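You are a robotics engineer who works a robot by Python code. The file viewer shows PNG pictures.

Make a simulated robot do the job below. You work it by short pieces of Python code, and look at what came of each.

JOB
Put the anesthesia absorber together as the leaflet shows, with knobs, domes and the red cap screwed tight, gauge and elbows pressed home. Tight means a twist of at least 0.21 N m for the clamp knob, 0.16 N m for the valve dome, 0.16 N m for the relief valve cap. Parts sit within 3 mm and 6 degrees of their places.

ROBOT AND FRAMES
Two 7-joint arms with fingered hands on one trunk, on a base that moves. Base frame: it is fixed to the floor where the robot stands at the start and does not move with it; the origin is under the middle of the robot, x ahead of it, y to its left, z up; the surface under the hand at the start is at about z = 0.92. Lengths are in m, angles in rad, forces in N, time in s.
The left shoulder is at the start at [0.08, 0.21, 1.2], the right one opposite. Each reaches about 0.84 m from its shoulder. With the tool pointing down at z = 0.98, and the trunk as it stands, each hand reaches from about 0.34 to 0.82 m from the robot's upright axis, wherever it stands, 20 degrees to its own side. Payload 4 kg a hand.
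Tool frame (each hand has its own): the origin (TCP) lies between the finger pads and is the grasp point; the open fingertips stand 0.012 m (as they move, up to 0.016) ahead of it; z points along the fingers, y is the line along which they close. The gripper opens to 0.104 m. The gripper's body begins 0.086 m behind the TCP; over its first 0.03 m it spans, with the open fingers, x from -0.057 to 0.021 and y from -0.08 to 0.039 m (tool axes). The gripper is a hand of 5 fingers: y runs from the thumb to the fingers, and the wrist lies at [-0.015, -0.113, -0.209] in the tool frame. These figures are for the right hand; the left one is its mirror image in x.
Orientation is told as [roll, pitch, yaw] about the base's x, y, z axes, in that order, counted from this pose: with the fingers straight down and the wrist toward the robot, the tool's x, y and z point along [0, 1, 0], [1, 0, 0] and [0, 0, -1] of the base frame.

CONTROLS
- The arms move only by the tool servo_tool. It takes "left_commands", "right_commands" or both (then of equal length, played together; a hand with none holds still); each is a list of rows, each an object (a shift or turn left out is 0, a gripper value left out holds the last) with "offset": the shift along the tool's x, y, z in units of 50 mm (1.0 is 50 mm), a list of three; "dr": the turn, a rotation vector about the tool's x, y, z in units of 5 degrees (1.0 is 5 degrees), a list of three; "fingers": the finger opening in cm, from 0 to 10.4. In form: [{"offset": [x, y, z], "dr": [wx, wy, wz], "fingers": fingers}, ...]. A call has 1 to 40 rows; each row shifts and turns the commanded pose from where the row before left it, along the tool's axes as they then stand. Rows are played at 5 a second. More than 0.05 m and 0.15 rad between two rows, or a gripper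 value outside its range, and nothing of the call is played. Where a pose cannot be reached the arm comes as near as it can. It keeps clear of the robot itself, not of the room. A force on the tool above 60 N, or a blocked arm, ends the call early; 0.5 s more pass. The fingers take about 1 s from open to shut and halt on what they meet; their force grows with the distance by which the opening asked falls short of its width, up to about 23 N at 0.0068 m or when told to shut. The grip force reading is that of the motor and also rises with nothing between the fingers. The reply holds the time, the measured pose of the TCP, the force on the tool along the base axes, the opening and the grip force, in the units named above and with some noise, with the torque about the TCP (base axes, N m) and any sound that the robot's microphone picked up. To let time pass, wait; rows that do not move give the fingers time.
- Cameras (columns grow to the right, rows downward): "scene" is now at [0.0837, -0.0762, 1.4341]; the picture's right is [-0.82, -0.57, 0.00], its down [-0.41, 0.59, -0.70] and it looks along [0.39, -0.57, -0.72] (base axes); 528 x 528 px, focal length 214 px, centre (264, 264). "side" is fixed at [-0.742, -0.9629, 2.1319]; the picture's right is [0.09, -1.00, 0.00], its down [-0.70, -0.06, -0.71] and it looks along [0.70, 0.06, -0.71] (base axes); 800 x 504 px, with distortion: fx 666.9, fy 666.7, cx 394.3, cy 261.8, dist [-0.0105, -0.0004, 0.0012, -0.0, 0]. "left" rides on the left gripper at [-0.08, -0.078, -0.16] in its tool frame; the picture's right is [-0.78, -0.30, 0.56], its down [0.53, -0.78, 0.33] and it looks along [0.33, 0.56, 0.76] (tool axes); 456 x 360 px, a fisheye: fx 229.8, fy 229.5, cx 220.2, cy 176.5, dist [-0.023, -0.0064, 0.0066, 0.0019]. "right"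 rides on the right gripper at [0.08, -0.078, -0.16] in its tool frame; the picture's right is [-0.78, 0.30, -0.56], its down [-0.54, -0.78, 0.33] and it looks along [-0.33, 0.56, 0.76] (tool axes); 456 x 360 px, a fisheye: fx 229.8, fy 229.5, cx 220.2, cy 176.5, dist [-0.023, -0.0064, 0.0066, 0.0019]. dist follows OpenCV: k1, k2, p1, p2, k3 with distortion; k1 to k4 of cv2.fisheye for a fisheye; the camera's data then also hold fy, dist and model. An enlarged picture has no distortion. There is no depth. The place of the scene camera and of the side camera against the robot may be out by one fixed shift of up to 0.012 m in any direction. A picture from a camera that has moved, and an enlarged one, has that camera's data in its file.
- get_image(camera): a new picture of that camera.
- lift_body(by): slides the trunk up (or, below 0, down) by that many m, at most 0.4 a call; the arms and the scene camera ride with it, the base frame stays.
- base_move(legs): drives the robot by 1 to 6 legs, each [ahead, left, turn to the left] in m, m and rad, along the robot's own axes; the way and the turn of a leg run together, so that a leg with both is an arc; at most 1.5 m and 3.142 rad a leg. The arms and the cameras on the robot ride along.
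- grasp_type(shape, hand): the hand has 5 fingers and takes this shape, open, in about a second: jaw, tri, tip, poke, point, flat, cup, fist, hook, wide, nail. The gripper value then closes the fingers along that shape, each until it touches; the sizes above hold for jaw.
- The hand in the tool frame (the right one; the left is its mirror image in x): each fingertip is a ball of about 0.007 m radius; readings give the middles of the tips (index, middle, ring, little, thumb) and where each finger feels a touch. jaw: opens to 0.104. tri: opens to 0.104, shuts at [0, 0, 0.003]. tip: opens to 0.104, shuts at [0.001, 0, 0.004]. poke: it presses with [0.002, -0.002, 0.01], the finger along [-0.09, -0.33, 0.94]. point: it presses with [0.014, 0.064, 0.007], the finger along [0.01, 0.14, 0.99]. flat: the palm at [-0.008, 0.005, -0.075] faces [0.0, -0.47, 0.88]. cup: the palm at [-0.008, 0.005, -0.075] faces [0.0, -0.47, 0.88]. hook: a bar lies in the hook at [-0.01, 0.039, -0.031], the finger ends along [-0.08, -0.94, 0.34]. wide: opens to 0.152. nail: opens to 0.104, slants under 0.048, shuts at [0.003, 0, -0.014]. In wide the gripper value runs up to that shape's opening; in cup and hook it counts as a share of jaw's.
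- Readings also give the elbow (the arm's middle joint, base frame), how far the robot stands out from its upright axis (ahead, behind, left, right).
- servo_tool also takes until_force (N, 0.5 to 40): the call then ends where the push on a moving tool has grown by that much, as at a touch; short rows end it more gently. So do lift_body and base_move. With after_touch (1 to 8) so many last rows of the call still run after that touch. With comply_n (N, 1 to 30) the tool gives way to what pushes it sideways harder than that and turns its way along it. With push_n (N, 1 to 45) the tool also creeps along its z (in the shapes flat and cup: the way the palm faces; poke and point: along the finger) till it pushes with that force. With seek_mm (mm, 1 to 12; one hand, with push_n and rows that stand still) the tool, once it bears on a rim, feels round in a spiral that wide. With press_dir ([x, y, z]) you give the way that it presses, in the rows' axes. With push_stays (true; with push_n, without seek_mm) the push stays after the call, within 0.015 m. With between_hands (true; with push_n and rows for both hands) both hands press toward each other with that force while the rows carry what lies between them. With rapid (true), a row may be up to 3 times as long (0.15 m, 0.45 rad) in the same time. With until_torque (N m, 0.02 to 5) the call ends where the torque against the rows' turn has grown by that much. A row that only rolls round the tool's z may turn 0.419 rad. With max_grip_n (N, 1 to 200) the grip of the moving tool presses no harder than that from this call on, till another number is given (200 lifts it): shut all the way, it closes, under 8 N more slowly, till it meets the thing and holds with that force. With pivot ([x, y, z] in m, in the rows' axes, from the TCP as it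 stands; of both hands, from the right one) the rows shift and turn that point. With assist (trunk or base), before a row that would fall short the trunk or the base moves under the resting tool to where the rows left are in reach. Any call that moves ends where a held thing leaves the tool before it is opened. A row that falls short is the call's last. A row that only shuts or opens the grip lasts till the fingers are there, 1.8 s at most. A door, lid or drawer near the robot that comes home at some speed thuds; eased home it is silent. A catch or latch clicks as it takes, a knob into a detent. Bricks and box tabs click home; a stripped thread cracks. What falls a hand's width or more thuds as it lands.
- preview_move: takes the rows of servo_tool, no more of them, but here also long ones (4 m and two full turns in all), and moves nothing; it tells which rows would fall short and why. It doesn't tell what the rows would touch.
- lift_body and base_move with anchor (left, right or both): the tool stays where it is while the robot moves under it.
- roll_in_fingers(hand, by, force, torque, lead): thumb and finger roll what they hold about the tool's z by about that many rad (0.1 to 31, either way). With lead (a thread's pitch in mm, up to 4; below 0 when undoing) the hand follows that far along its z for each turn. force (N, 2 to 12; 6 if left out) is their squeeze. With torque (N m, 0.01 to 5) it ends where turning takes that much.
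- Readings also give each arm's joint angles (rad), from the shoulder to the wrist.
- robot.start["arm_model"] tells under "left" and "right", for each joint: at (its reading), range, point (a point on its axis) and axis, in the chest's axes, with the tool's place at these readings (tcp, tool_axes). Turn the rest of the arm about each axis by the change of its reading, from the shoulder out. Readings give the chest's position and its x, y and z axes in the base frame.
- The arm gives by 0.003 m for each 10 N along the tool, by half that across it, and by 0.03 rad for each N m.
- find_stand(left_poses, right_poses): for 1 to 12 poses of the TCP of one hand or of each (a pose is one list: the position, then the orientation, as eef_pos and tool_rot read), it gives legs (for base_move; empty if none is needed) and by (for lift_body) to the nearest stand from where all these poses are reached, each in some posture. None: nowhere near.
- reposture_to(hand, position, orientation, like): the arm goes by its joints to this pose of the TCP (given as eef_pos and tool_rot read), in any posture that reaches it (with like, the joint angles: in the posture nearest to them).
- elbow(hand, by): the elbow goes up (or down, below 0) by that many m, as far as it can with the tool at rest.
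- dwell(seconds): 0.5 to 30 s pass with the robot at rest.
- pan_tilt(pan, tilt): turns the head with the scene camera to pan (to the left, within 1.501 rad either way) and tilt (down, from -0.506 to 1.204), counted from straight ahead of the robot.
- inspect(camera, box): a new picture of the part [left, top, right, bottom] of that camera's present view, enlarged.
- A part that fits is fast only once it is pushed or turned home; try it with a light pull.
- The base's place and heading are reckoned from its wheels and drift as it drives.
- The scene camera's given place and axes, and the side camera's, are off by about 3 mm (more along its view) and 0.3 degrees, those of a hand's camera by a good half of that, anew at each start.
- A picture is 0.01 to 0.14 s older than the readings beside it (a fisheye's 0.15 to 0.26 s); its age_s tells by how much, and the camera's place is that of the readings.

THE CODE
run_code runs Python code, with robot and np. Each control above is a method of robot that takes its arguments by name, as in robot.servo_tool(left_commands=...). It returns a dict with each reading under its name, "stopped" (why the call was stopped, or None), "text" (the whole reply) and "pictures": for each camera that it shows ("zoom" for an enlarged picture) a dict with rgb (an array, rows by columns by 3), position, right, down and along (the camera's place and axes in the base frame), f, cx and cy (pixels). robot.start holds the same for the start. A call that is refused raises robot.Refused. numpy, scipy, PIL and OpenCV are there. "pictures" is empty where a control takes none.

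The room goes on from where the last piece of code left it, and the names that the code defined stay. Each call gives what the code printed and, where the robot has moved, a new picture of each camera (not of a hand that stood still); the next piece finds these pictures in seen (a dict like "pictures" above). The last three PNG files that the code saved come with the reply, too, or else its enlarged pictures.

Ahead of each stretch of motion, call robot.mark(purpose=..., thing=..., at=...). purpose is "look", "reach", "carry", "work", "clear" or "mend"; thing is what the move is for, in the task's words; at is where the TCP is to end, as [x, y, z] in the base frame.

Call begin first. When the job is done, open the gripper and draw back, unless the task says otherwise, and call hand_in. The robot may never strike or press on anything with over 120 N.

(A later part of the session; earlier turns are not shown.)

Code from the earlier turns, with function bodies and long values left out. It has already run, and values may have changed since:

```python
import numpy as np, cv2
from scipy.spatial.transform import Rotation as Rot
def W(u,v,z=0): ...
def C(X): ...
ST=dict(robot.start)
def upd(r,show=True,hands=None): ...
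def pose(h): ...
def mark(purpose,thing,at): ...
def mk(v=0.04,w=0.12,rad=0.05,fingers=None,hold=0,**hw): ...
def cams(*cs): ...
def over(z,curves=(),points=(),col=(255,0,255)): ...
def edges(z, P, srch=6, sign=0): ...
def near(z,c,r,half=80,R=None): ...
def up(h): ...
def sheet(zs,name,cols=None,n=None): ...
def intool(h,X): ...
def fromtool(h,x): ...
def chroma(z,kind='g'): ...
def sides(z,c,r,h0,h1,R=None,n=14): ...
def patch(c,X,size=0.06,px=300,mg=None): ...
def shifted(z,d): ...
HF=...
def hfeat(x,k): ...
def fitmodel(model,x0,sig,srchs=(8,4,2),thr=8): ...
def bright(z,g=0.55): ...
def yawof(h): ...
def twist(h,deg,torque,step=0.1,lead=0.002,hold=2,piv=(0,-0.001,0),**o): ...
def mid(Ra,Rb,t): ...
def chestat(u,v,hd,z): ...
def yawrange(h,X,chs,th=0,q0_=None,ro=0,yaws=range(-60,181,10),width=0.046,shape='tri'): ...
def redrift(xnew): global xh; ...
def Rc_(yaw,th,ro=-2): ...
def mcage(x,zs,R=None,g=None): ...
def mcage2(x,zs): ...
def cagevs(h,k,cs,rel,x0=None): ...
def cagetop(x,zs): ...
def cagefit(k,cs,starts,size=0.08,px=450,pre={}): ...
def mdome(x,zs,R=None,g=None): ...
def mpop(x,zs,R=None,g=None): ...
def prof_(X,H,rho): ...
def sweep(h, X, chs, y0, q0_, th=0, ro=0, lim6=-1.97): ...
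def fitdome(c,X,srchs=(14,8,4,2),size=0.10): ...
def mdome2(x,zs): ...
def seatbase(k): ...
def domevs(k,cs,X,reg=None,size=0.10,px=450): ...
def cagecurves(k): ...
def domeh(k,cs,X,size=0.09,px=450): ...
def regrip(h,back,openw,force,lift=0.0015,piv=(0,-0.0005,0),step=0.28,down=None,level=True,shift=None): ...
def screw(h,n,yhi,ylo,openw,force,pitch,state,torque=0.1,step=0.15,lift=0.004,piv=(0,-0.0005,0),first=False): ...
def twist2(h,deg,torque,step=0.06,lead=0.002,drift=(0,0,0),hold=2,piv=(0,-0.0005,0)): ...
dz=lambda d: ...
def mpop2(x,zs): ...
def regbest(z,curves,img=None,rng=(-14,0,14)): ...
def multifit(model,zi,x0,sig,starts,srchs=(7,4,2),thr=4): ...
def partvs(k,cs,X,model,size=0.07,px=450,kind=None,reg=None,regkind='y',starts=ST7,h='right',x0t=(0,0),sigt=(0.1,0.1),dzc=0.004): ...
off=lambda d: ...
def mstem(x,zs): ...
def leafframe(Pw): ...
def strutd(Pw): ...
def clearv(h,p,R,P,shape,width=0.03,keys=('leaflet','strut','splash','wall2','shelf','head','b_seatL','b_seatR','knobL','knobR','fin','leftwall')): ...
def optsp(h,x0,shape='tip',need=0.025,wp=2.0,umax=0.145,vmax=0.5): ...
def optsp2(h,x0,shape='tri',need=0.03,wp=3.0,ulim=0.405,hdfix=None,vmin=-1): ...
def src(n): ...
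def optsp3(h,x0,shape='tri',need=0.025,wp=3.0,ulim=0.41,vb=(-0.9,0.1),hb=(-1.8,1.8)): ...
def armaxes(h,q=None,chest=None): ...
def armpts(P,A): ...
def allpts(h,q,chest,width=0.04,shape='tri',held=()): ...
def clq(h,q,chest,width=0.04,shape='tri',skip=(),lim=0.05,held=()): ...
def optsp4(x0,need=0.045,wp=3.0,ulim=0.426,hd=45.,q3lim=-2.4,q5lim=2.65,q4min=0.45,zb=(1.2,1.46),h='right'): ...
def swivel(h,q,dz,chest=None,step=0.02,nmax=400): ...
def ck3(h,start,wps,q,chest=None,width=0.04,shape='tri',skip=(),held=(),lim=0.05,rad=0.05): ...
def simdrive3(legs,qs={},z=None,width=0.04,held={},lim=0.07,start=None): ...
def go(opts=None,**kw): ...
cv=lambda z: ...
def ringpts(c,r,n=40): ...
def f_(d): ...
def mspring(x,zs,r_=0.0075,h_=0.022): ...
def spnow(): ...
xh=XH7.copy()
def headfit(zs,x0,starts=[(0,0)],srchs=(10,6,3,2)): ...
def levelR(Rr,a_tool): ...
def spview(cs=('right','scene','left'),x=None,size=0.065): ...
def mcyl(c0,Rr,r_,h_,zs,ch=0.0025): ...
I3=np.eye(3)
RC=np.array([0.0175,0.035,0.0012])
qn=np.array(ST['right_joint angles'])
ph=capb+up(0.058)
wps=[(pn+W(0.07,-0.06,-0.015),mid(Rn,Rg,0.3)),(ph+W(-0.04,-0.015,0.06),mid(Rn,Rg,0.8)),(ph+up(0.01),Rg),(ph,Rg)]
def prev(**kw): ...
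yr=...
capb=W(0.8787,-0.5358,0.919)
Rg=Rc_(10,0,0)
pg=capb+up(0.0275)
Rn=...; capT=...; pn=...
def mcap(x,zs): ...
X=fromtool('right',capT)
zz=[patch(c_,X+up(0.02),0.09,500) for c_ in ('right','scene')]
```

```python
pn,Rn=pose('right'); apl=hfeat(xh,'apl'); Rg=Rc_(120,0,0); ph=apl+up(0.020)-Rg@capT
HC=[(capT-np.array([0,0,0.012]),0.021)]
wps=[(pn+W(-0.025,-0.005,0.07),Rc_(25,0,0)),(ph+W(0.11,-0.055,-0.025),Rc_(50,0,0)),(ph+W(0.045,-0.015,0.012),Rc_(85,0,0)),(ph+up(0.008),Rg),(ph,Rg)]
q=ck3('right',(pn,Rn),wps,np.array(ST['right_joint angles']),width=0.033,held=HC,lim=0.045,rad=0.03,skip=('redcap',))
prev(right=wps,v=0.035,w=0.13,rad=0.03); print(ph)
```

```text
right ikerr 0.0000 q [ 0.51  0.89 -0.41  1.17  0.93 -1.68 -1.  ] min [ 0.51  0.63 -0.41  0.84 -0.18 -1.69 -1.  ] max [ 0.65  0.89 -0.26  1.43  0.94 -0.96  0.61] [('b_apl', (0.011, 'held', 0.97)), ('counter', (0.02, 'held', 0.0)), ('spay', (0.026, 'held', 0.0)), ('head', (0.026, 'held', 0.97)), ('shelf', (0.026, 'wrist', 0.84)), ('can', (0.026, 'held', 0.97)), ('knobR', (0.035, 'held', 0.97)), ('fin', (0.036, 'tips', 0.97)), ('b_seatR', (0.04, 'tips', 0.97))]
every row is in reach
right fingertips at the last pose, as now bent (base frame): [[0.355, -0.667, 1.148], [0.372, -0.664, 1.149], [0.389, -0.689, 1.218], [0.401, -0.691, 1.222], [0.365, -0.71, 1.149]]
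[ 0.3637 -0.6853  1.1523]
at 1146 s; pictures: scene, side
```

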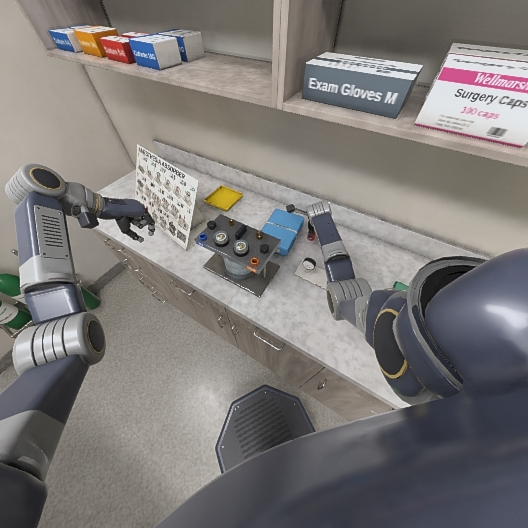

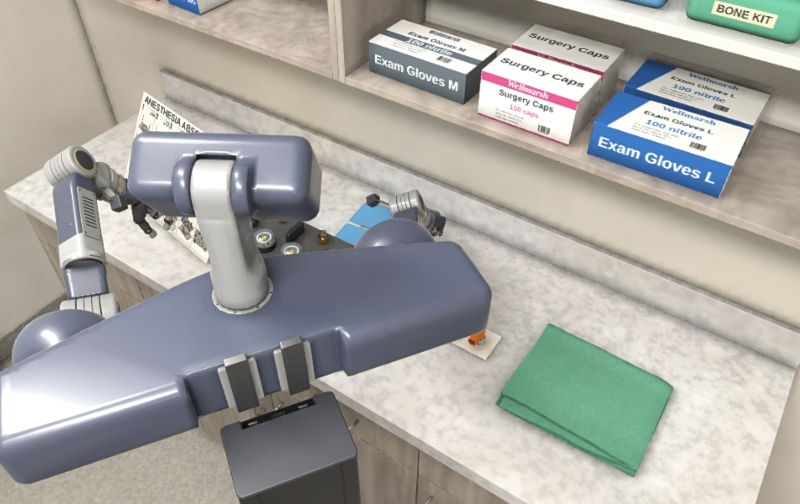

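```python
go(None,right=wps,v=0.035,w=0.13,rad=0.03,hold=3)
def nearboss(k):
    f=HF[k]; c=hfeat(xh,k)
    return lambda z:[near(z,c-up(f[2]),f[3]+0.0003,80)]+sides(z,c,f[3],-f[2]+0.002,-0.001,n=10)
cams('right','scene','left')
xc=partvs('apl',['right','scene','left'],fromtool('right',capT),mcap,size=0.09,px=550,kind='r',reg=nearboss('apl'),dzc=0.012)
```

```text
t=1150.0 stopped=None
 right uvz=[ 0.6523 -0.4183  1.1522] rpy=[  0.   -0.3 119.9] w=0.0296 gf=7.0 F=[0.1, 0.0, -0.7] T=[0.01, 0.0, 0.01] q=[ 0.51  0.88 -0.39  1.18  0.92 -1.68 -1.  ] el=[ 0.567 -0.73   1.223]
 | left_mean force: [0.4, -0.13, -0.18]
 | right_mean force: [0.16, 0.07, -0.19]
 | right_touch: [[0.0061, 0.0157, 0.0041], [-0.0049, 0.0159, 0.0015], -, -, [0.0006, -0.0185, 0.0021]]
 | right joints allow a turn about the tool's z of: [3.491, -1.222]
   right err uvz mm [-0.   1.5 -0.1] deg [ 0.25  0.14 -0.14]
  shift right [-1.7 -6.8] (54, 0.18) 26.3
  shift scene [-2.3 -5.8] (60, 0.2) 24.8
  shift left [ 1.1 -1.1] (60, 0.16) 15.4
part-boss uvz mm [ 1.3  0.7 19.6] tilt [-0.1 -1.8] (220, 0.25, np.float64(19.5)) in tool [-0.0013 -0.0028  0.0294]
at 1150 s; pictures: scene, right, side, g2.png
```

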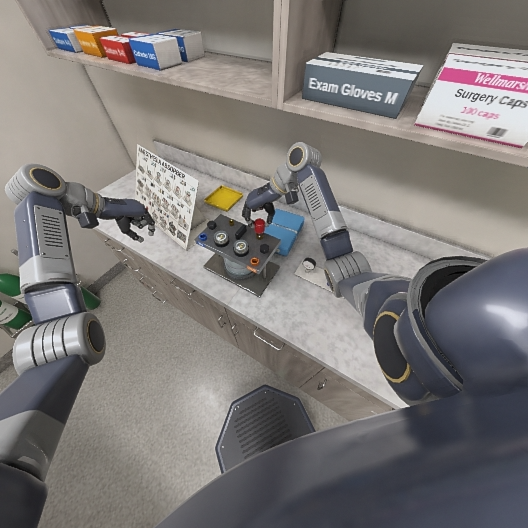

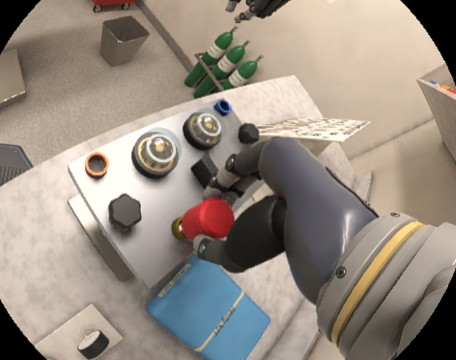

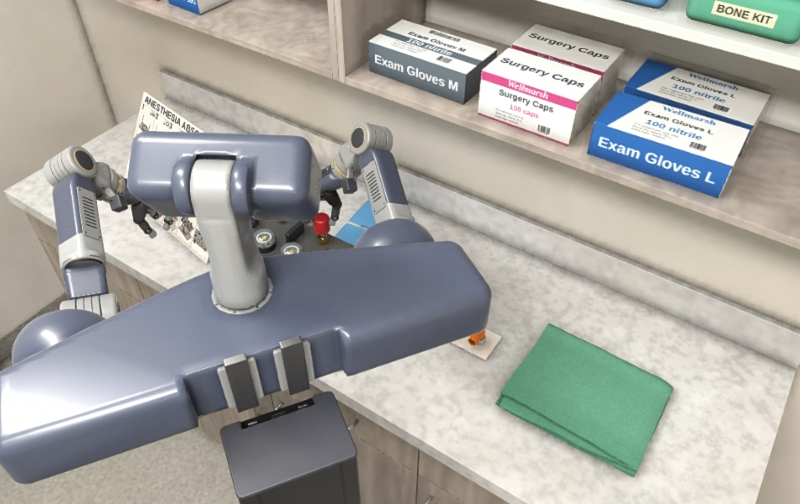

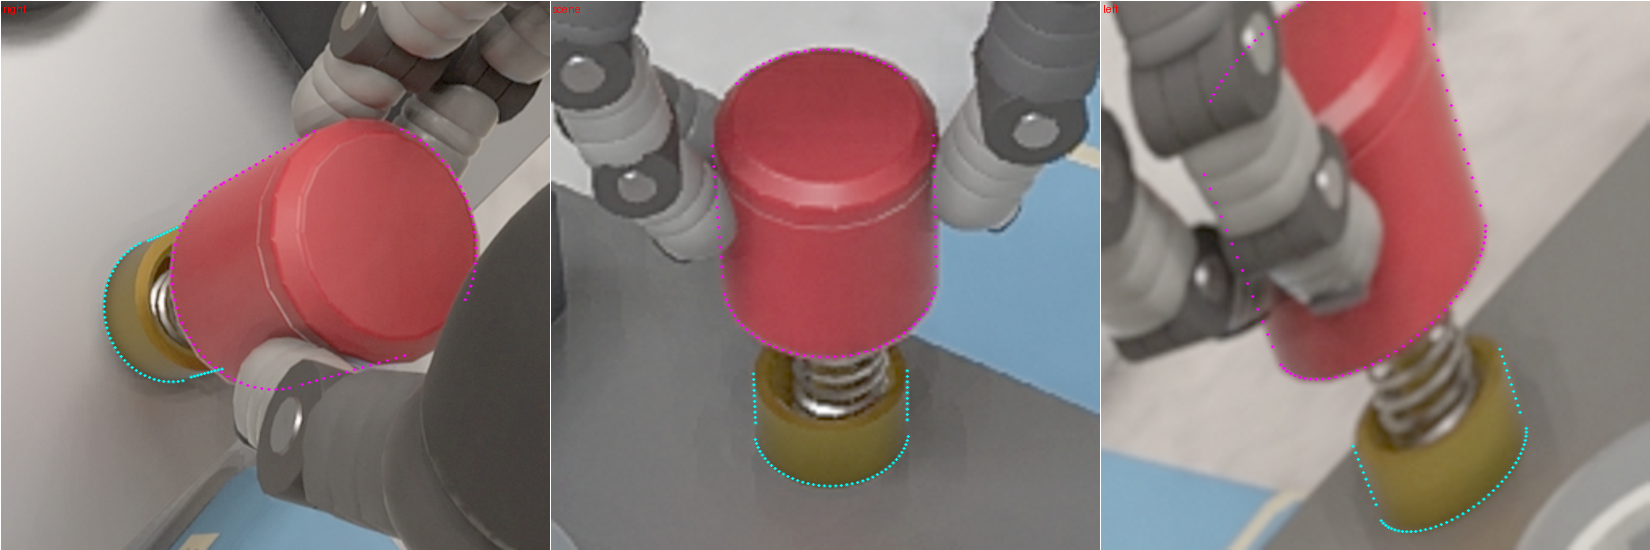

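```python
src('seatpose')
def seat2(h,x,target,level=1.0):
    p_,R__=pose(h); dR=Rot.from_rotvec(-level*W(x[3],x[4],0)).as_matrix(); return target-dR@(x[:3]-p_),dR@R__
p1,R1=seat2('right',xc,apl+up(0.0035),0.8); capT=intool('right',xc[:3])
go({'until_force':3},right=[(p1+up(0.011),R1),(p1,R1)],v=0.005,rad=0.003,hold=3)
cams('right','scene','left')
xc=partvs('apl',['right','scene','left'],fromtool('right',capT),mcap,size=0.08,px=550,kind='r',reg=nearboss('apl'),dzc=0.01)
```

```text
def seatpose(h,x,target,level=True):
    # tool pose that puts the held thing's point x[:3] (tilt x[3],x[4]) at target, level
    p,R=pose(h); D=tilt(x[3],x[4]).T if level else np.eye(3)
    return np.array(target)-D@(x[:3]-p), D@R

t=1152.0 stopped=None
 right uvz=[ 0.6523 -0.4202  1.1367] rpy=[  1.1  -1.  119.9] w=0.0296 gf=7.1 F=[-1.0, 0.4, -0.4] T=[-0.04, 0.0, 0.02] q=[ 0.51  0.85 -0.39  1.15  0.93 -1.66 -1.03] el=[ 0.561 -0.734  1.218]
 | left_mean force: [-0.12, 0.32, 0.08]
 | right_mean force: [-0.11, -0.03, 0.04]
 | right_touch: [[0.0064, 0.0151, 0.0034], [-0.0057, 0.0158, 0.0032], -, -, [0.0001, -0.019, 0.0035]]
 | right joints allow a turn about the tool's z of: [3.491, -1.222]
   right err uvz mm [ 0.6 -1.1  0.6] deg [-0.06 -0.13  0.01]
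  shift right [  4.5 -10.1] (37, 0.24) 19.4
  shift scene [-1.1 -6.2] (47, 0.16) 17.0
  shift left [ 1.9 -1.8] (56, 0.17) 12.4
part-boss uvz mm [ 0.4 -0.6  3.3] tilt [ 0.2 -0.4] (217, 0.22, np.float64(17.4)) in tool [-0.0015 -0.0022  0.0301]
at 1152 s; pictures: scene, right, side, g2.png
```

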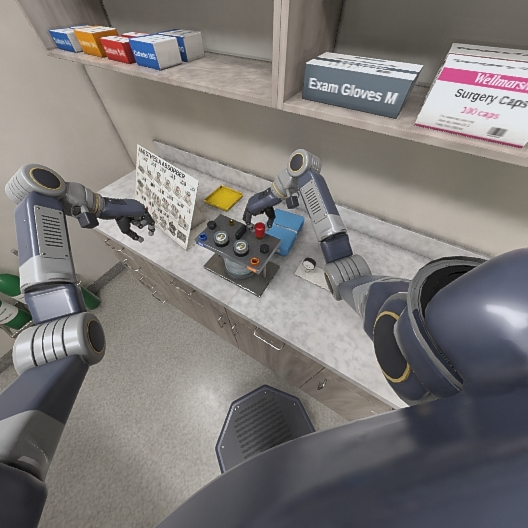

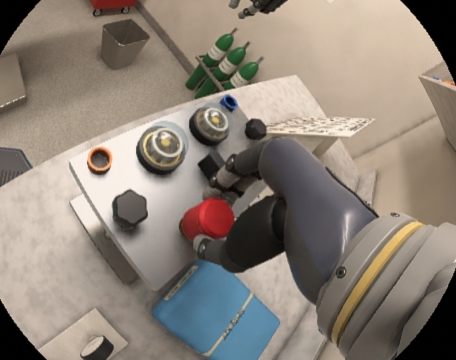

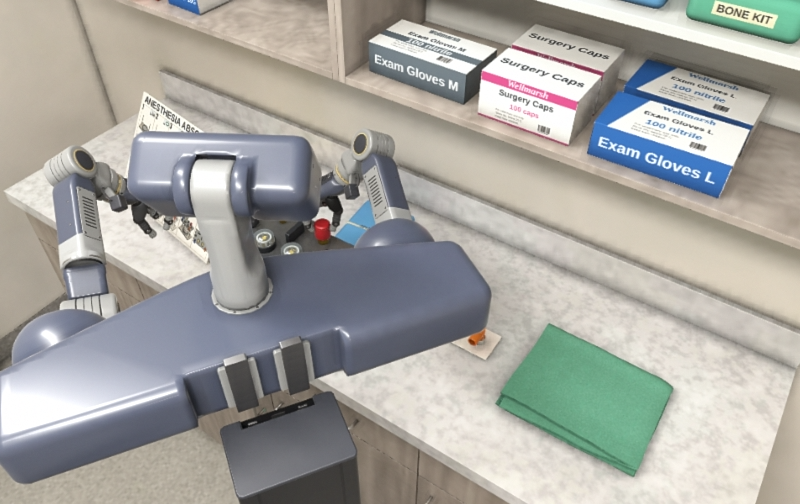

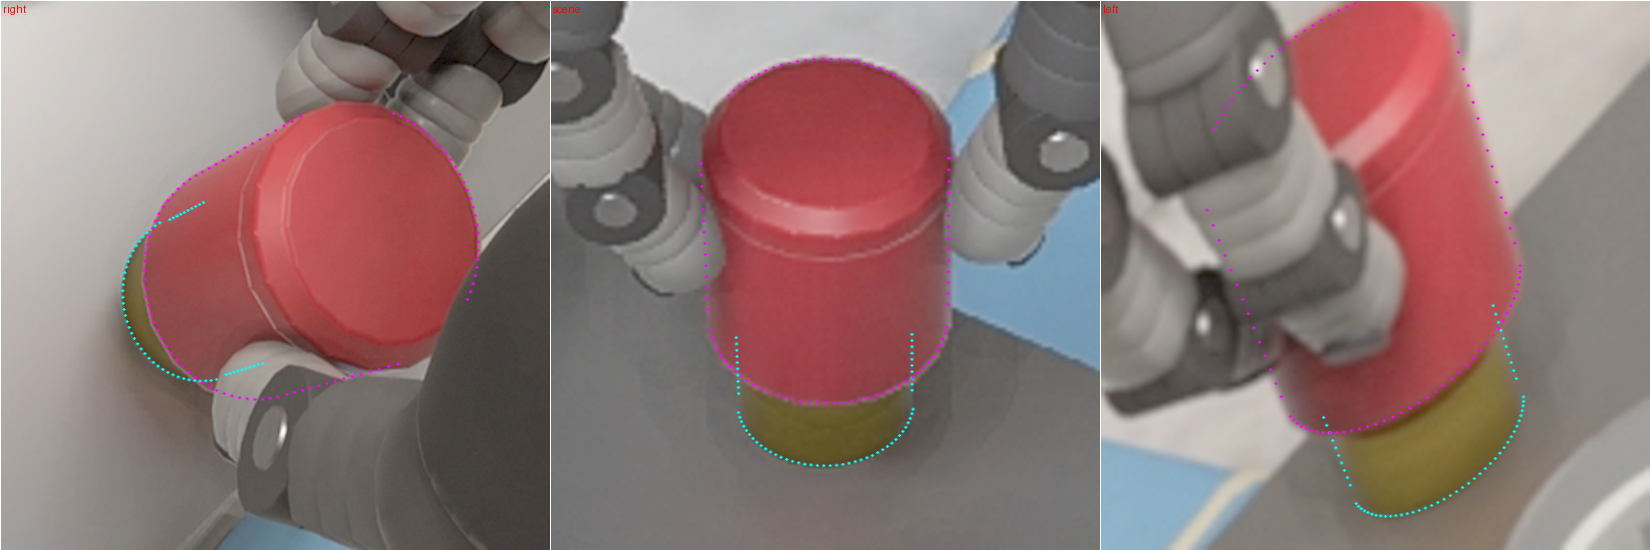

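```python
capT=intool('right',xc[:3]); p1,R1=seat2('right',xc,apl+up(0.001),0.0)
go({'until_force':3},right=[(p1,R1),(p1-up(0.014),R1)],v=0.0025,rad=0.001,hold=2)
cams('right','scene','left')
xc=partvs('apl',['right','scene','left'],fromtool('right',capT),mcap,size=0.08,px=550,kind='r',reg=nearboss('apl'),dzc=0.012)
```

```text
t=1154.2 stopped=stopped in row 9 (right hand): the force on the tool changed by as much as was asked; the commanded pose now lies on the row's line, as far along as the tool got
 right uvz=[ 0.6497 -0.4202  1.1252] rpy=[  1.1  -0.9 119.9] w=0.0294 gf=6.4 F=[-0.6, -0.5, 0.5] T=[0.0, -0.02, 0.03] q=[ 0.51  0.84 -0.39  1.14  0.92 -1.64 -1.05] el=[ 0.558 -0.735  1.215]
 | right_touch: [[0.0068, 0.0149, 0.0038], [-0.0058, 0.0167, 0.0028], -, -, [-0.0004, -0.0182, 0.0032]]
 | right joints allow a turn about the tool's z of: [3.665, -1.047]
   right err uvz mm [-2.2 -0.5  4.8] deg [-0.1  -0.06 -0.  ]
  shift right [  1.2 -19.6] (25, 0.38) 9.8
  shift scene [-0.4 -3.1] (35, 0.19) 7.9
  shift left [ 1.1 -2.8] (45, 0.17) 9.8
part-boss uvz mm [-0.3 -0.3 -8.3] tilt [-0.6 -0.2] (171, 0.23, np.float64(11.2)) in tool [-0.0032 -0.0028  0.0302]
at 1154 s; pictures: scene, right, side, g2.png
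```

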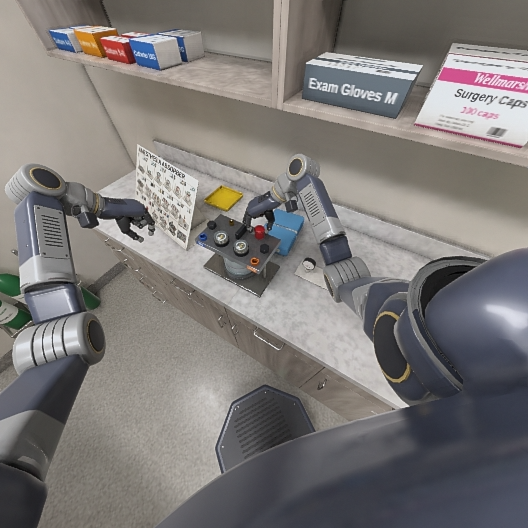

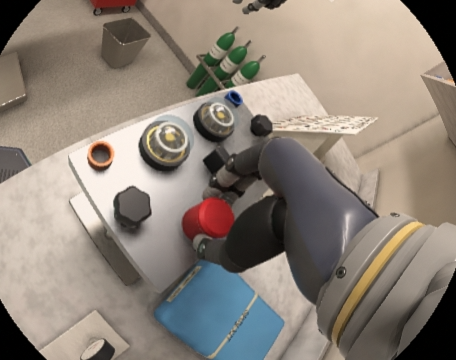

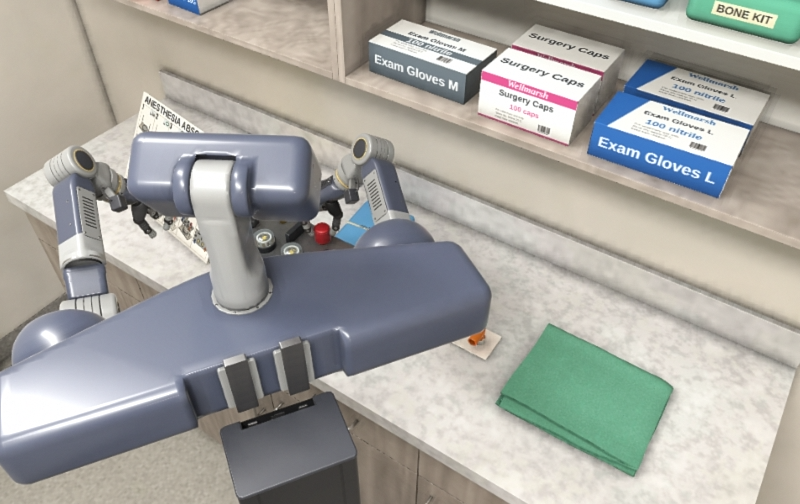

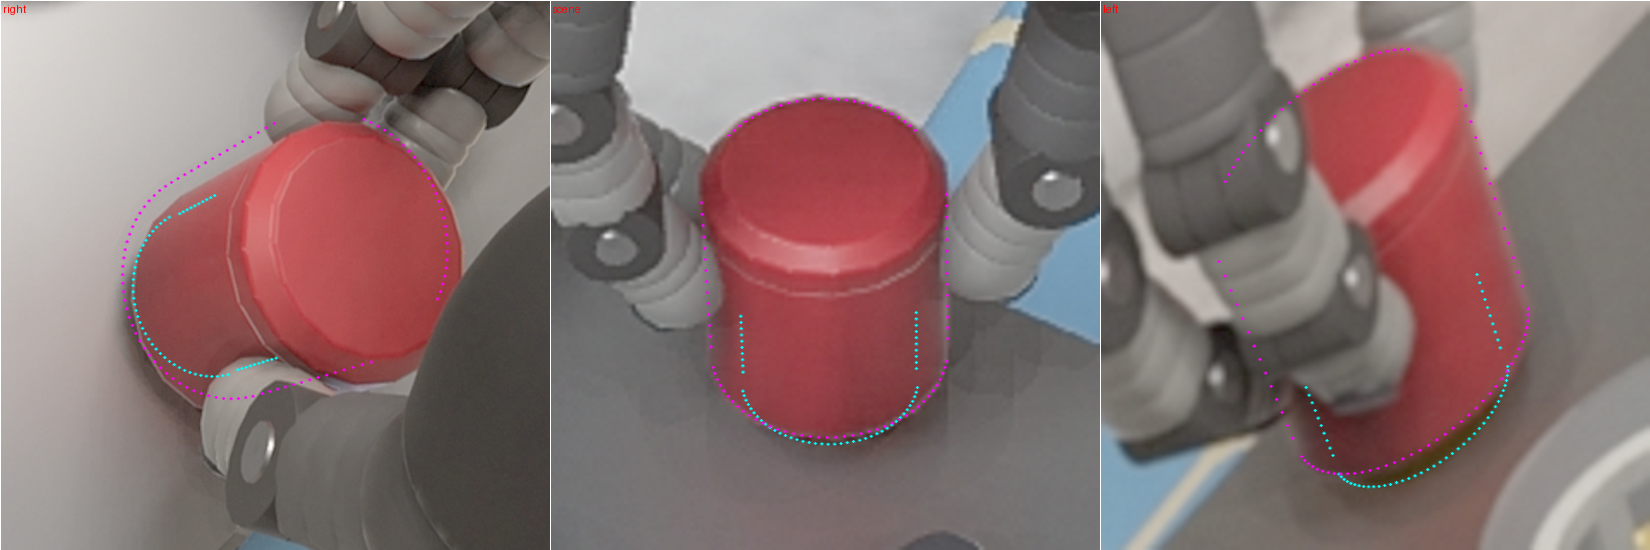

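```python
pn,Rn=pose('right'); mark('work','red cap',pn-up(0.006))
stt={'p0':pn.copy(),'tot':0.0}
r=robot.servo_tool(right_commands=[{'offset':list(Rn.T@up(-0.0005)/0.05),'fingers':0}],max_grip_n=9); upd(r,hands=['right'])
r=screw('right',1,125,15,4.8,9,0.002,stt,piv=(0,-0.0012,0),first=True); print(r.get('heard'))
```

```text
t=1154.7 stopped=None
 right uvz=[ 0.6495 -0.4203  1.1252] rpy=[  1.1  -0.9 119.9] w=0.0283 gf=8.7 F=[-2.1, -0.5, 2.3] T=[-0.02, 0.01, 0.02] q=[ 0.51  0.84 -0.39  1.14  0.92 -1.64 -1.05] el=[ 0.558 -0.735  1.215]
 | right_touch: [[0.007, 0.0154, 0.0038], [-0.0056, 0.0161, 0.0034], -, -, [0.0007, -0.0178, 0.0031]]
 | right joints allow a turn about the tool's z of: [3.665, -1.047]
t=1157.7 stopped=None
 right uvz=[ 0.6527 -0.419   1.1247] rpy=[ 1.4 -0.8 15.3] w=0.0271 gf=8.8 F=[-0.6, 0.4, 3.9] T=[0.03, 0.02, 0.01] q=[ 0.17  0.61 -0.37  1.51 -0.3  -1.66  0.87] el=[ 0.478 -0.716  1.173]
 | right_touch: [[0.0074, 0.0143, 0.0038], [-0.007, 0.0154, 0.0039], -, -, [0.0006, -0.0176, 0.0032]]
 | right joints allow a turn about the tool's z of: [1.92, -3.142]
  turned 104.6
total 104.56479761137524
None
at 1158 s; pictures: scene, right, side
```

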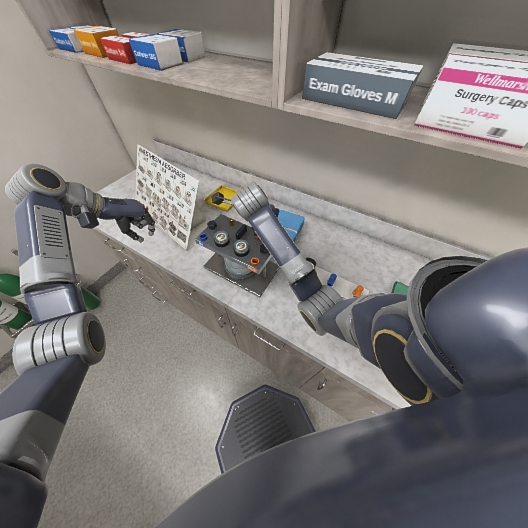

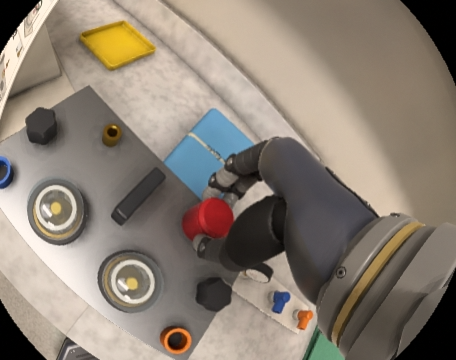

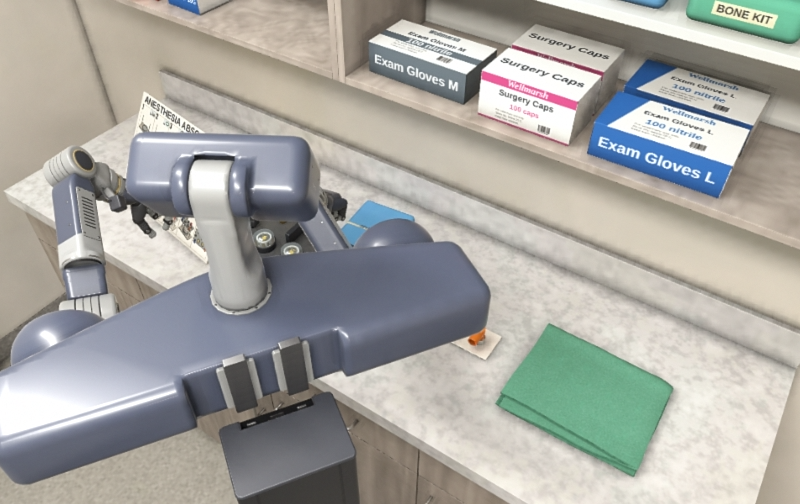

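```python
def caph(show=True):
    cams('left'); apl=hfeat(xh,'apl'); z=patch('left',apl+up(0.005),0.08,550); z=shifted(z,np.array([1.3,-2.2])); zi=chroma(z,'r'); best=None
    for h0 in (-0.008,-0.010,-0.012,-0.014):
        y,q=fitmodel(lambda y:mcap(np.r_[apl+up(y[0]),0,0],[zi]),[h0],[0.003],srchs=(6,3,2),thr=4)
        sc=np.concatenate([np.minimum(edges(zi,P_,1.5)[2],30) for _,P_ in mcap(np.r_[apl+up(y[0]),0,0],[zi])]).mean()
        if best is None or sc>best[0]: best=(sc,y[0],q)
    print('cap bottom vs rim %.1f mm'%(best[1]*1000),best[2],round(best[0],1))
    if show: sheet([over(over(bright(z),nearboss('apl')(z),col=(0,255,255)),[P_ for _,P_ in mcap(np.r_[apl+up(best[1]),0,0],[z])])],'g2.png',1,550)
caph(False)
r=screw('right',3,128,15,4.7,9,0.002,stt,piv=(0,-0.0012,0)); print(r.get('heard')); caph()
```

```text
cap bottom vs rim -8.8 mm (48, 0.18) 8.6
t=1161.8 stopped=None
 right uvz=[ 0.6515 -0.42    1.1232] rpy=[  0.2   0.3 127.9] w=0.0286 gf=8.7 F=[-0.8, -0.6, 0.4] T=[0.0, 0.01, -0.02] q=[ 0.48  0.88 -0.39  1.07  0.94 -1.69 -1.18] el=[ 0.562 -0.724  1.222]
 | right_touch: [[0.0067, 0.0164, 0.0045], [-0.007, 0.0153, 0.0029], -, -, [0.0, -0.0185, 0.003]]
 | right joints allow a turn about the tool's z of: [3.84, -1.047]
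t=1165.1 stopped=None
 right uvz=[ 0.6536 -0.4201  1.1231] rpy=[ 0.2  0.3 15. ] w=0.0268 gf=9.0 F=[-0.8, 1.6, -0.3] T=[0.05, -0.05, 0.04] q=[ 0.17  0.63 -0.38  1.49 -0.29 -1.68  0.87] el=[ 0.481 -0.716  1.174]
 | right_touch: [[0.0073, 0.0163, 0.0055], [-0.0068, 0.0151, 0.0039], -, -, [0.0004, -0.0191, 0.003]]
 | right joints allow a turn about the tool's z of: [1.92, -2.967]
  turned 112.9
t=1169.2 stopped=None
 right uvz=[ 0.6515 -0.4195  1.1253] rpy=[ -0.1   0.2 127.8] w=0.0279 gf=6.6 F=[-1.0, -0.7, -0.2] T=[0.04, 0.04, -0.01] q=[ 0.49  0.88 -0.4   1.08  0.95 -1.68 -1.18] el=[ 0.565 -0.727  1.221]
 | right_touch: [[0.0076, 0.015, 0.0041], [-0.0072, 0.0151, 0.0038], -, -, [-0.0004, -0.019, 0.0027]]
 | right joints allow a turn about the tool's z of: [3.84, -1.047]
t=1172.5 stopped=None
 right uvz=[ 0.6541 -0.4205  1.1242] rpy=[-0.2  0.2 15.2] w=0.0292 gf=9.0 F=[-0.1, 1.8, -0.2] T=[0.01, -0.03, 0.03] q=[ 0.17  0.63 -0.39  1.49 -0.29 -1.68  0.86] el=[ 0.482 -0.714  1.172]
 | right_touch: [[0.0078, 0.0145, 0.0033], [-0.0087, 0.0153, 0.0032], -, -, [-0.0008, -0.0192, 0.0032]]
 | right joints allow a turn about the tool's z of: [1.92, -2.967]
  turned 112.6
t=1176.5 stopped=None
 right uvz=[ 0.6525 -0.4214  1.1242] rpy=[  0.2  -0.2 128.1] w=0.0288 gf=6.5 F=[0.2, 0.6, 0.6] T=[0.01, -0.04, -0.01] q=[ 0.5   0.88 -0.4   1.07  0.96 -1.68 -1.19] el=[ 0.566 -0.732  1.222]
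 | right_touch: [[0.0061, 0.0155, 0.0047], [-0.0073, 0.0177, 0.0033], -, -, [-0.0002, -0.0184, 0.0034]]
 | right joints allow a turn about the tool's z of: [3.84, -1.047]
t=1179.9 stopped=None
 right uvz=[ 0.6525 -0.4198  1.1247] rpy=[ 0.2  0.  15.2] w=0.0288 gf=6.4 F=[0.0, 1.6, -0.6] T=[0.01, 0.0, 0.04] q=[ 0.17  0.63 -0.39  1.49 -0.29 -1.68  0.87] el=[ 0.482 -0.716  1.172]
 | right_touch: [[0.0055, 0.0149, 0.0042], [-0.0061, 0.0158, 0.0044], -, -, [-0.0006, -0.0179, 0.0036]]
 | right joints allow a turn about the tool's z of: [1.92, -2.967]
  turned 112.9
total 443.0109671951525
None
cap bottom vs rim -10.4 mm (38, 0.3) 6.8
at 1180 s; pictures: scene, side, g2.png
```

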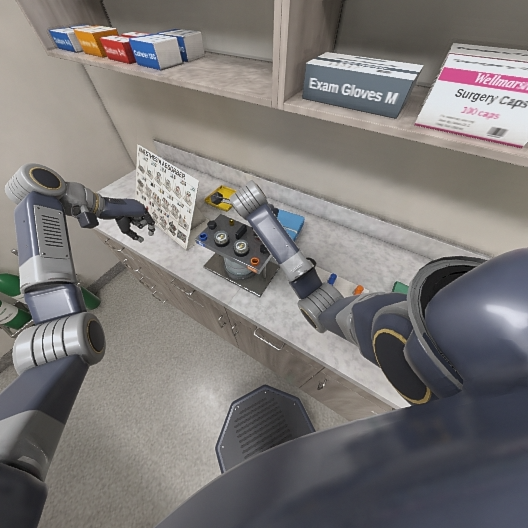

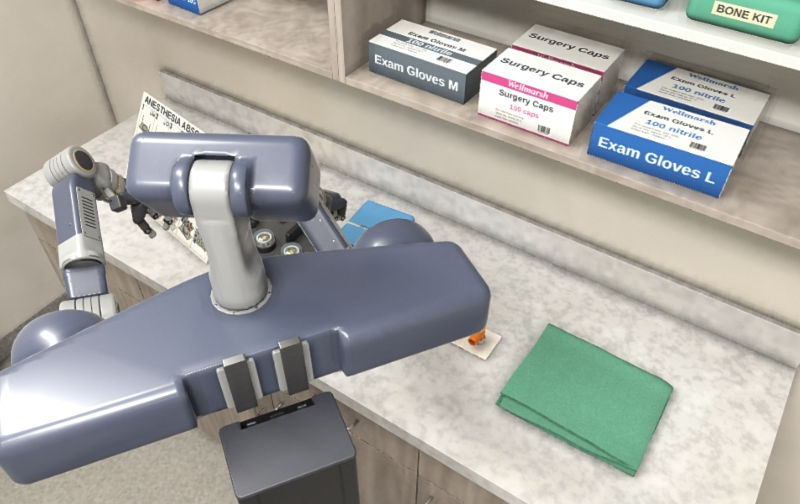

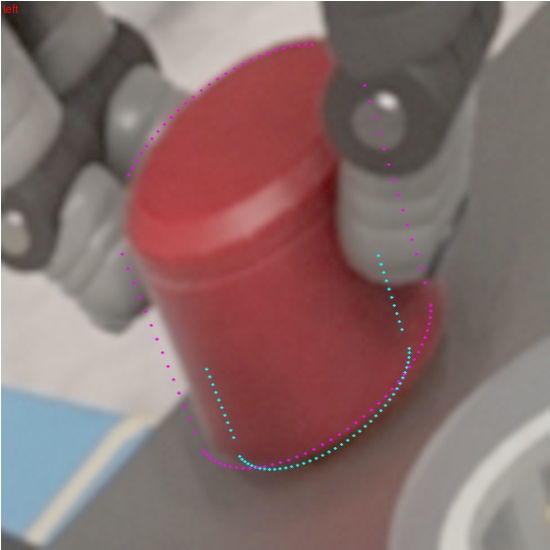

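```python
stt['p0']=stt['p0']-up(0.002)
r=screw('right',5,128,15,4.7,9,0.002,stt,piv=(0,-0.0012,0)); print(r.get('heard')); caph()
```

```text
t=1183.8 stopped=None
 right uvz=[ 0.651  -0.4211  1.1223] rpy=[  0.    0.1 127.7] w=0.0277 gf=8.4 F=[1.1, -0.8, 0.0] T=[0.02, 0.04, -0.01] q=[ 0.49  0.88 -0.41  1.07  0.95 -1.67 -1.18] el=[ 0.561 -0.729  1.219]
 | right_touch: [[0.0062, 0.0168, 0.0037], [-0.0075, 0.0157, 0.0039], -, -, [0.0008, -0.0178, 0.0034]]
 | right joints allow a turn about the tool's z of: [3.84, -1.047]
t=1187.0 stopped=None
 right uvz=[ 0.6525 -0.4214  1.1211] rpy=[ 0.1  0.  15.1] w=0.0291 gf=9.2 F=[-2.4, 0.0, 0.4] T=[0.0, 0.0, 0.04] q=[ 0.18  0.63 -0.4   1.49 -0.29 -1.68  0.87] el=[ 0.484 -0.719  1.178]
 | right_touch: [[0.0069, 0.016, 0.0042], [-0.0062, 0.0151, 0.0044], -, -, [0.0012, -0.0177, 0.0026]]
 | right joints allow a turn about the tool's z of: [1.92, -2.967]
  turned 112.5
t=1191.0 stopped=None
 right uvz=[ 0.6521 -0.4204  1.1206] rpy=[  0.    0.1 128.1] w=0.0266 gf=9.0 F=[1.4, -0.7, 0.6] T=[0.0, 0.0, 0.0] q=[ 0.5   0.88 -0.42  1.06  0.96 -1.67 -1.19] el=[ 0.567 -0.727  1.221]
 | right_touch: [[0.0069, 0.0168, 0.0039], [-0.007, 0.0159, 0.0039], -, -, [0.0009, -0.018, 0.0025]]
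 | right joints allow a turn about the tool's z of: [3.84, -1.047]
t=1194.2 stopped=None
 right uvz=[ 0.6526 -0.4207  1.1203] rpy=[ 0.1  0.1 14.7] w=0.0265 gf=8.5 F=[-1.4, 0.3, 1.3] T=[0.01, 0.0, 0.04] q=[ 0.18  0.63 -0.4   1.48 -0.29 -1.68  0.88] el=[ 0.484 -0.717  1.174]
 | right_touch: [[0.0065, 0.0148, 0.0038], [-0.008, 0.0152, 0.0041], -, -, [0.0011, -0.0198, 0.0037]]
 | right joints allow a turn about the tool's z of: [1.745, -2.967]
  turned 113.3
t=1198.2 stopped=None
 right uvz=[ 0.6508 -0.4196  1.1206] rpy=[  0.2   0.  128.1] w=0.0273 gf=6.4 F=[-0.4, -1.5, -0.2] T=[-0.02, -0.05, -0.01] q=[ 0.5   0.88 -0.42  1.07  0.96 -1.67 -1.19] el=[ 0.563 -0.729  1.223]
 | right_touch: [[0.007, 0.0152, 0.0035], [-0.0082, 0.0159, 0.0032], -, -, [-0.0013, -0.0181, 0.0028]]
 | right joints allow a turn about the tool's z of: [3.84, -1.047]
t=1201.6 stopped=None
 right uvz=[ 0.6517 -0.4206  1.1201] rpy=[ 0.2 -0.1 15.2] w=0.0266 gf=6.9 F=[-0.6, 2.4, -0.3] T=[-0.01, 0.01, 0.04] q=[ 0.2   0.63 -0.44  1.49 -0.27 -1.68  0.89] el=[ 0.486 -0.72   1.174]
 | right_touch: [[0.0073, 0.015, 0.004], [-0.0069, 0.0164, 0.0048], -, -, [-0.0008, -0.0182, 0.0046]]
 | right joints allow a turn about the tool's z of: [1.92, -2.967]
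  turned 112.8
t=1205.8 stopped=None
 right uvz=[ 0.651  -0.4205  1.121 ] rpy=[ -0.1  -0.1 127.6] w=0.0286 gf=8.8 F=[0.2, -0.1, 0.8] T=[0.0, -0.03, 0.01] q=[ 0.52  0.88 -0.45  1.07  0.98 -1.66 -1.18] el=[ 0.565 -0.735  1.225]
 | right_touch: [[0.0063, 0.0151, 0.0038], [-0.0063, 0.0158, 0.0038], -, -, [0.0001, -0.0184, 0.0019]]
 | right joints allow a turn about the tool's z of: [3.84, -1.047]
t=1209.6 stopped=None
 right uvz=[ 0.6528 -0.4201  1.1194] rpy=[-0.1 -0.1 15.2] w=0.0279 gf=9.2 F=[-1.0, 0.9, 0.4] T=[0.06, 0.02, 0.0] q=[ 0.2   0.63 -0.44  1.48 -0.27 -1.68  0.89] el=[ 0.485 -0.721  1.174]
 | right_touch: [[0.0065, 0.0147, 0.0044], [-0.0062, 0.0152, 0.0021], -, -, [0.0004, -0.0172, 0.0027]]
 | right joints allow a turn about the tool's z of: [1.745, -2.967]
  turned 112.4
t=1213.6 stopped=None
 right uvz=[ 0.6528 -0.4207  1.1189] rpy=[  0.2   0.  127.9] w=0.0279 gf=6.6 F=[0.6, 1.3, -0.9] T=[0.04, 0.0, -0.03] q=[ 0.52  0.88 -0.45  1.06  0.98 -1.66 -1.19] el=[ 0.567 -0.734  1.224]
 | right_touch: [[0.0069, 0.0169, 0.005], [-0.0067, 0.0164, 0.0043], -, -, [0.0012, -0.0178, 0.0035]]
 | right joints allow a turn about the tool's z of: [3.84, -1.047]
t=1217.0 stopped=None
 right uvz=[ 0.653  -0.421   1.1187] rpy=[ 0.1 -0.2 15.2] w=0.027 gf=8.8 F=[-1.5, 1.0, -0.8] T=[0.0, 0.01, 0.03] q=[ 0.2   0.62 -0.44  1.49 -0.28 -1.67  0.89] el=[ 0.487 -0.718  1.174]
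 | right_touch: [[0.0084, 0.0165, 0.0041], [-0.007, 0.0144, 0.003], -, -, [0.0002, -0.0186, 0.0027]]
 | right joints allow a turn about the tool's z of: [1.92, -2.967]
  turned 112.7
total 1006.8014376038824
None
cap bottom vs rim -13.9 mm (39, 0.24) 7.8
at 1217 s; pictures: scene, right, side, g2.png
```

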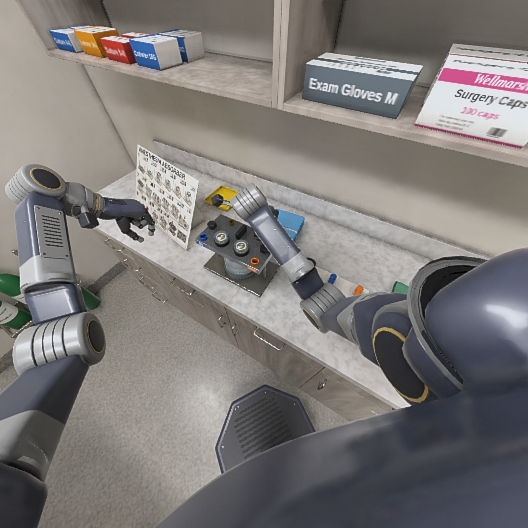

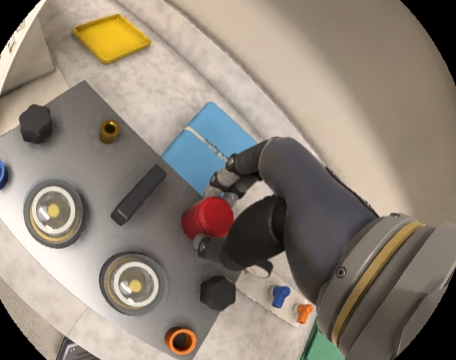

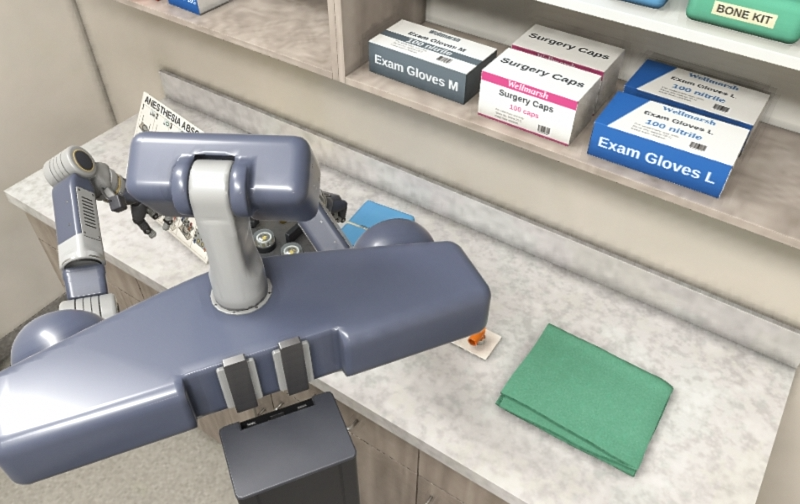

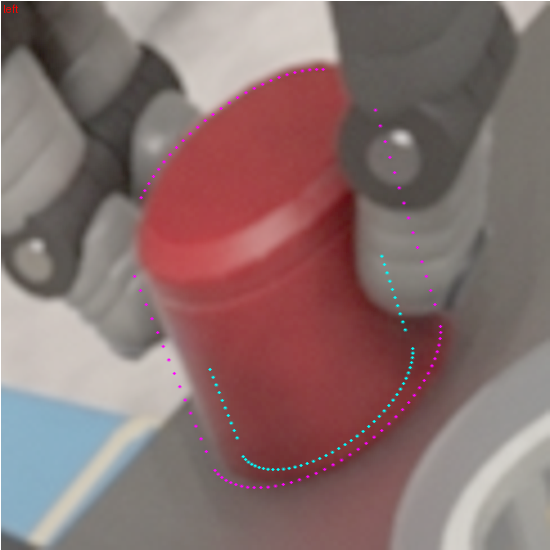

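```python
r=regrip('right',130-yawof('right'),4.7,15,lift=0.004,down=0.005,piv=(0,-0.0012,0))
r=twist('right',112,0.16,step=0.06,lead=0.002,hold=2,piv=(0,-0.0012,0)); print(r.get('heard'),r['right_wrist_torque'])
T=[]
r=robot.dwell(seconds=0.5); upd(r,hands=['right']); print(r['right_wrist_torque'])
```

```text
t=1221.6 stopped=None
 right uvz=[ 0.6514 -0.4203  1.1185] rpy=[ -0.2  -0.1 129.9] w=0.0288 gf=14.8 F=[0.8, -1.2, 1.1] T=[0.05, 0.01, 0.01] q=[ 0.51  0.89 -0.45  1.04  0.99 -1.67 -1.22] el=[ 0.567 -0.734  1.225]
 | right_touch: [[0.0078, 0.0151, 0.0043], [-0.008, 0.0161, 0.0042], -, -, [-0.0001, -0.0176, 0.0026]]
 | right joints allow a turn about the tool's z of: [3.84, -1.047]
t=1227.6 stopped=stopped in row 24 (right hand): the torque grew by the amount asked; the commanded pose is now the measured one
 right uvz=[ 0.6521 -0.4194  1.118 ] rpy=[-0.2 -0.1 51.1] w=0.0278 gf=14.9 F=[-0.9, 1.3, 0.4] T=[0.01, -0.01, 0.18] q=[ 0.39  0.56 -0.45  1.58  0.1  -1.45  0.23] el=[ 0.495 -0.753  1.163]
 | right_touch: [[0.0066, 0.0151, 0.0044], [-0.0075, 0.016, 0.0035], -, -, [-0.0028, -0.0179, 0.0028]]
 | right joints allow a turn about the tool's z of: [2.443, -2.443]
  turned 78.8
None [0.01, -0.01, 0.18]
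t=1228.1 stopped=None
 right uvz=[ 0.6521 -0.4194  1.118 ] rpy=[-0.2 -0.1 51.1] w=0.0278 gf=15.1 F=[-0.5, 0.5, 0.6] T=[0.0, -0.01, 0.19] q=[ 0.39  0.56 -0.45  1.58  0.1  -1.45  0.23] el=[ 0.495 -0.753  1.163]
 | left_mean force: [0.28, 0.24, 0.32]
 | right_mean force: [-1.04, 0.86, -0.03]
 | right_touch: [[0.0071, 0.0146, 0.0036], [-0.0073, 0.0166, 0.004], -, -, [-0.0025, -0.0182, 0.0029]]
[0.0, -0.01, 0.19]
at 1228 s; pictures: scene, right, side
```

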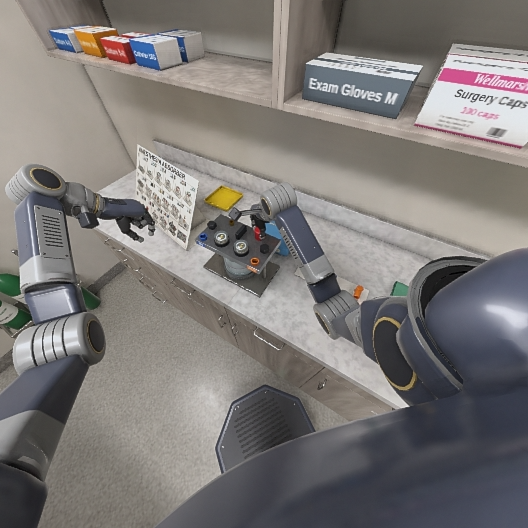

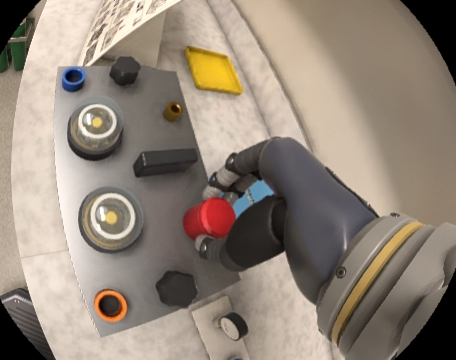

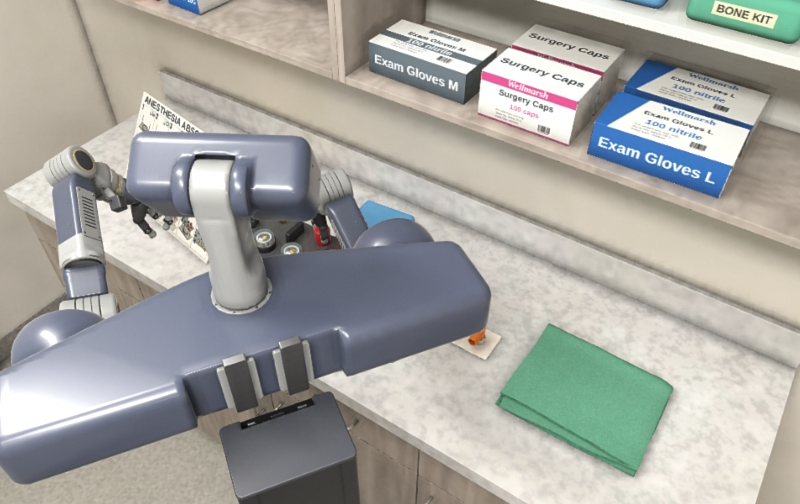

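```python
r=twist('right',14,0.075,step=0.03,lead=0.002,hold=2,piv=(0,-0.0012,0)); print(r.get('heard'),r['right_wrist_torque'])
r=robot.dwell(seconds=0.5); upd(r,hands=['right']); print(r['right_wrist_torque'],r.get('heard'))
```

```text
t=1230.8 stopped=stopped in row 7 (right hand): the torque grew by the amount asked; the commanded pose is now the measured one
 right uvz=[ 0.6522 -0.4194  1.1179] rpy=[ 0.1  0.1 42.9] w=0.0278 gf=15.0 F=[-0.5, -0.1, -0.4] T=[0.01, 0.01, 0.25] q=[ 0.35  0.56 -0.44  1.58  0.   -1.48  0.39] el=[ 0.491 -0.748  1.163]
 | right_touch: [[0.0069, 0.0152, 0.0031], [-0.0077, 0.0158, 0.0041], -, -, [-0.001, -0.0181, 0.0025]]
 | right joints allow a turn about the tool's z of: [2.269, -2.443]
  turned 8.3
None [0.01, 0.01, 0.25]
t=1231.3 stopped=None
 right uvz=[ 0.6522 -0.4193  1.1179] rpy=[ 0.1  0.1 42.9] w=0.0278 gf=15.1 F=[0.3, -1.0, 0.0] T=[-0.01, 0.0, 0.23] q=[ 0.35  0.56 -0.44  1.58  0.   -1.48  0.39] el=[ 0.491 -0.748  1.163]
 | left_mean force: [0.36, -0.14, 0.12]
 | right_mean force: [-0.07, -0.85, -0.21]
 | right_touch: [[0.0072, 0.0155, 0.0035], [-0.007, 0.0157, 0.0041], -, -, [-0.0017, -0.0172, 0.0029]]
[-0.01, 0.0, 0.23] None
at 1231 s; pictures: scene, right, side
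```

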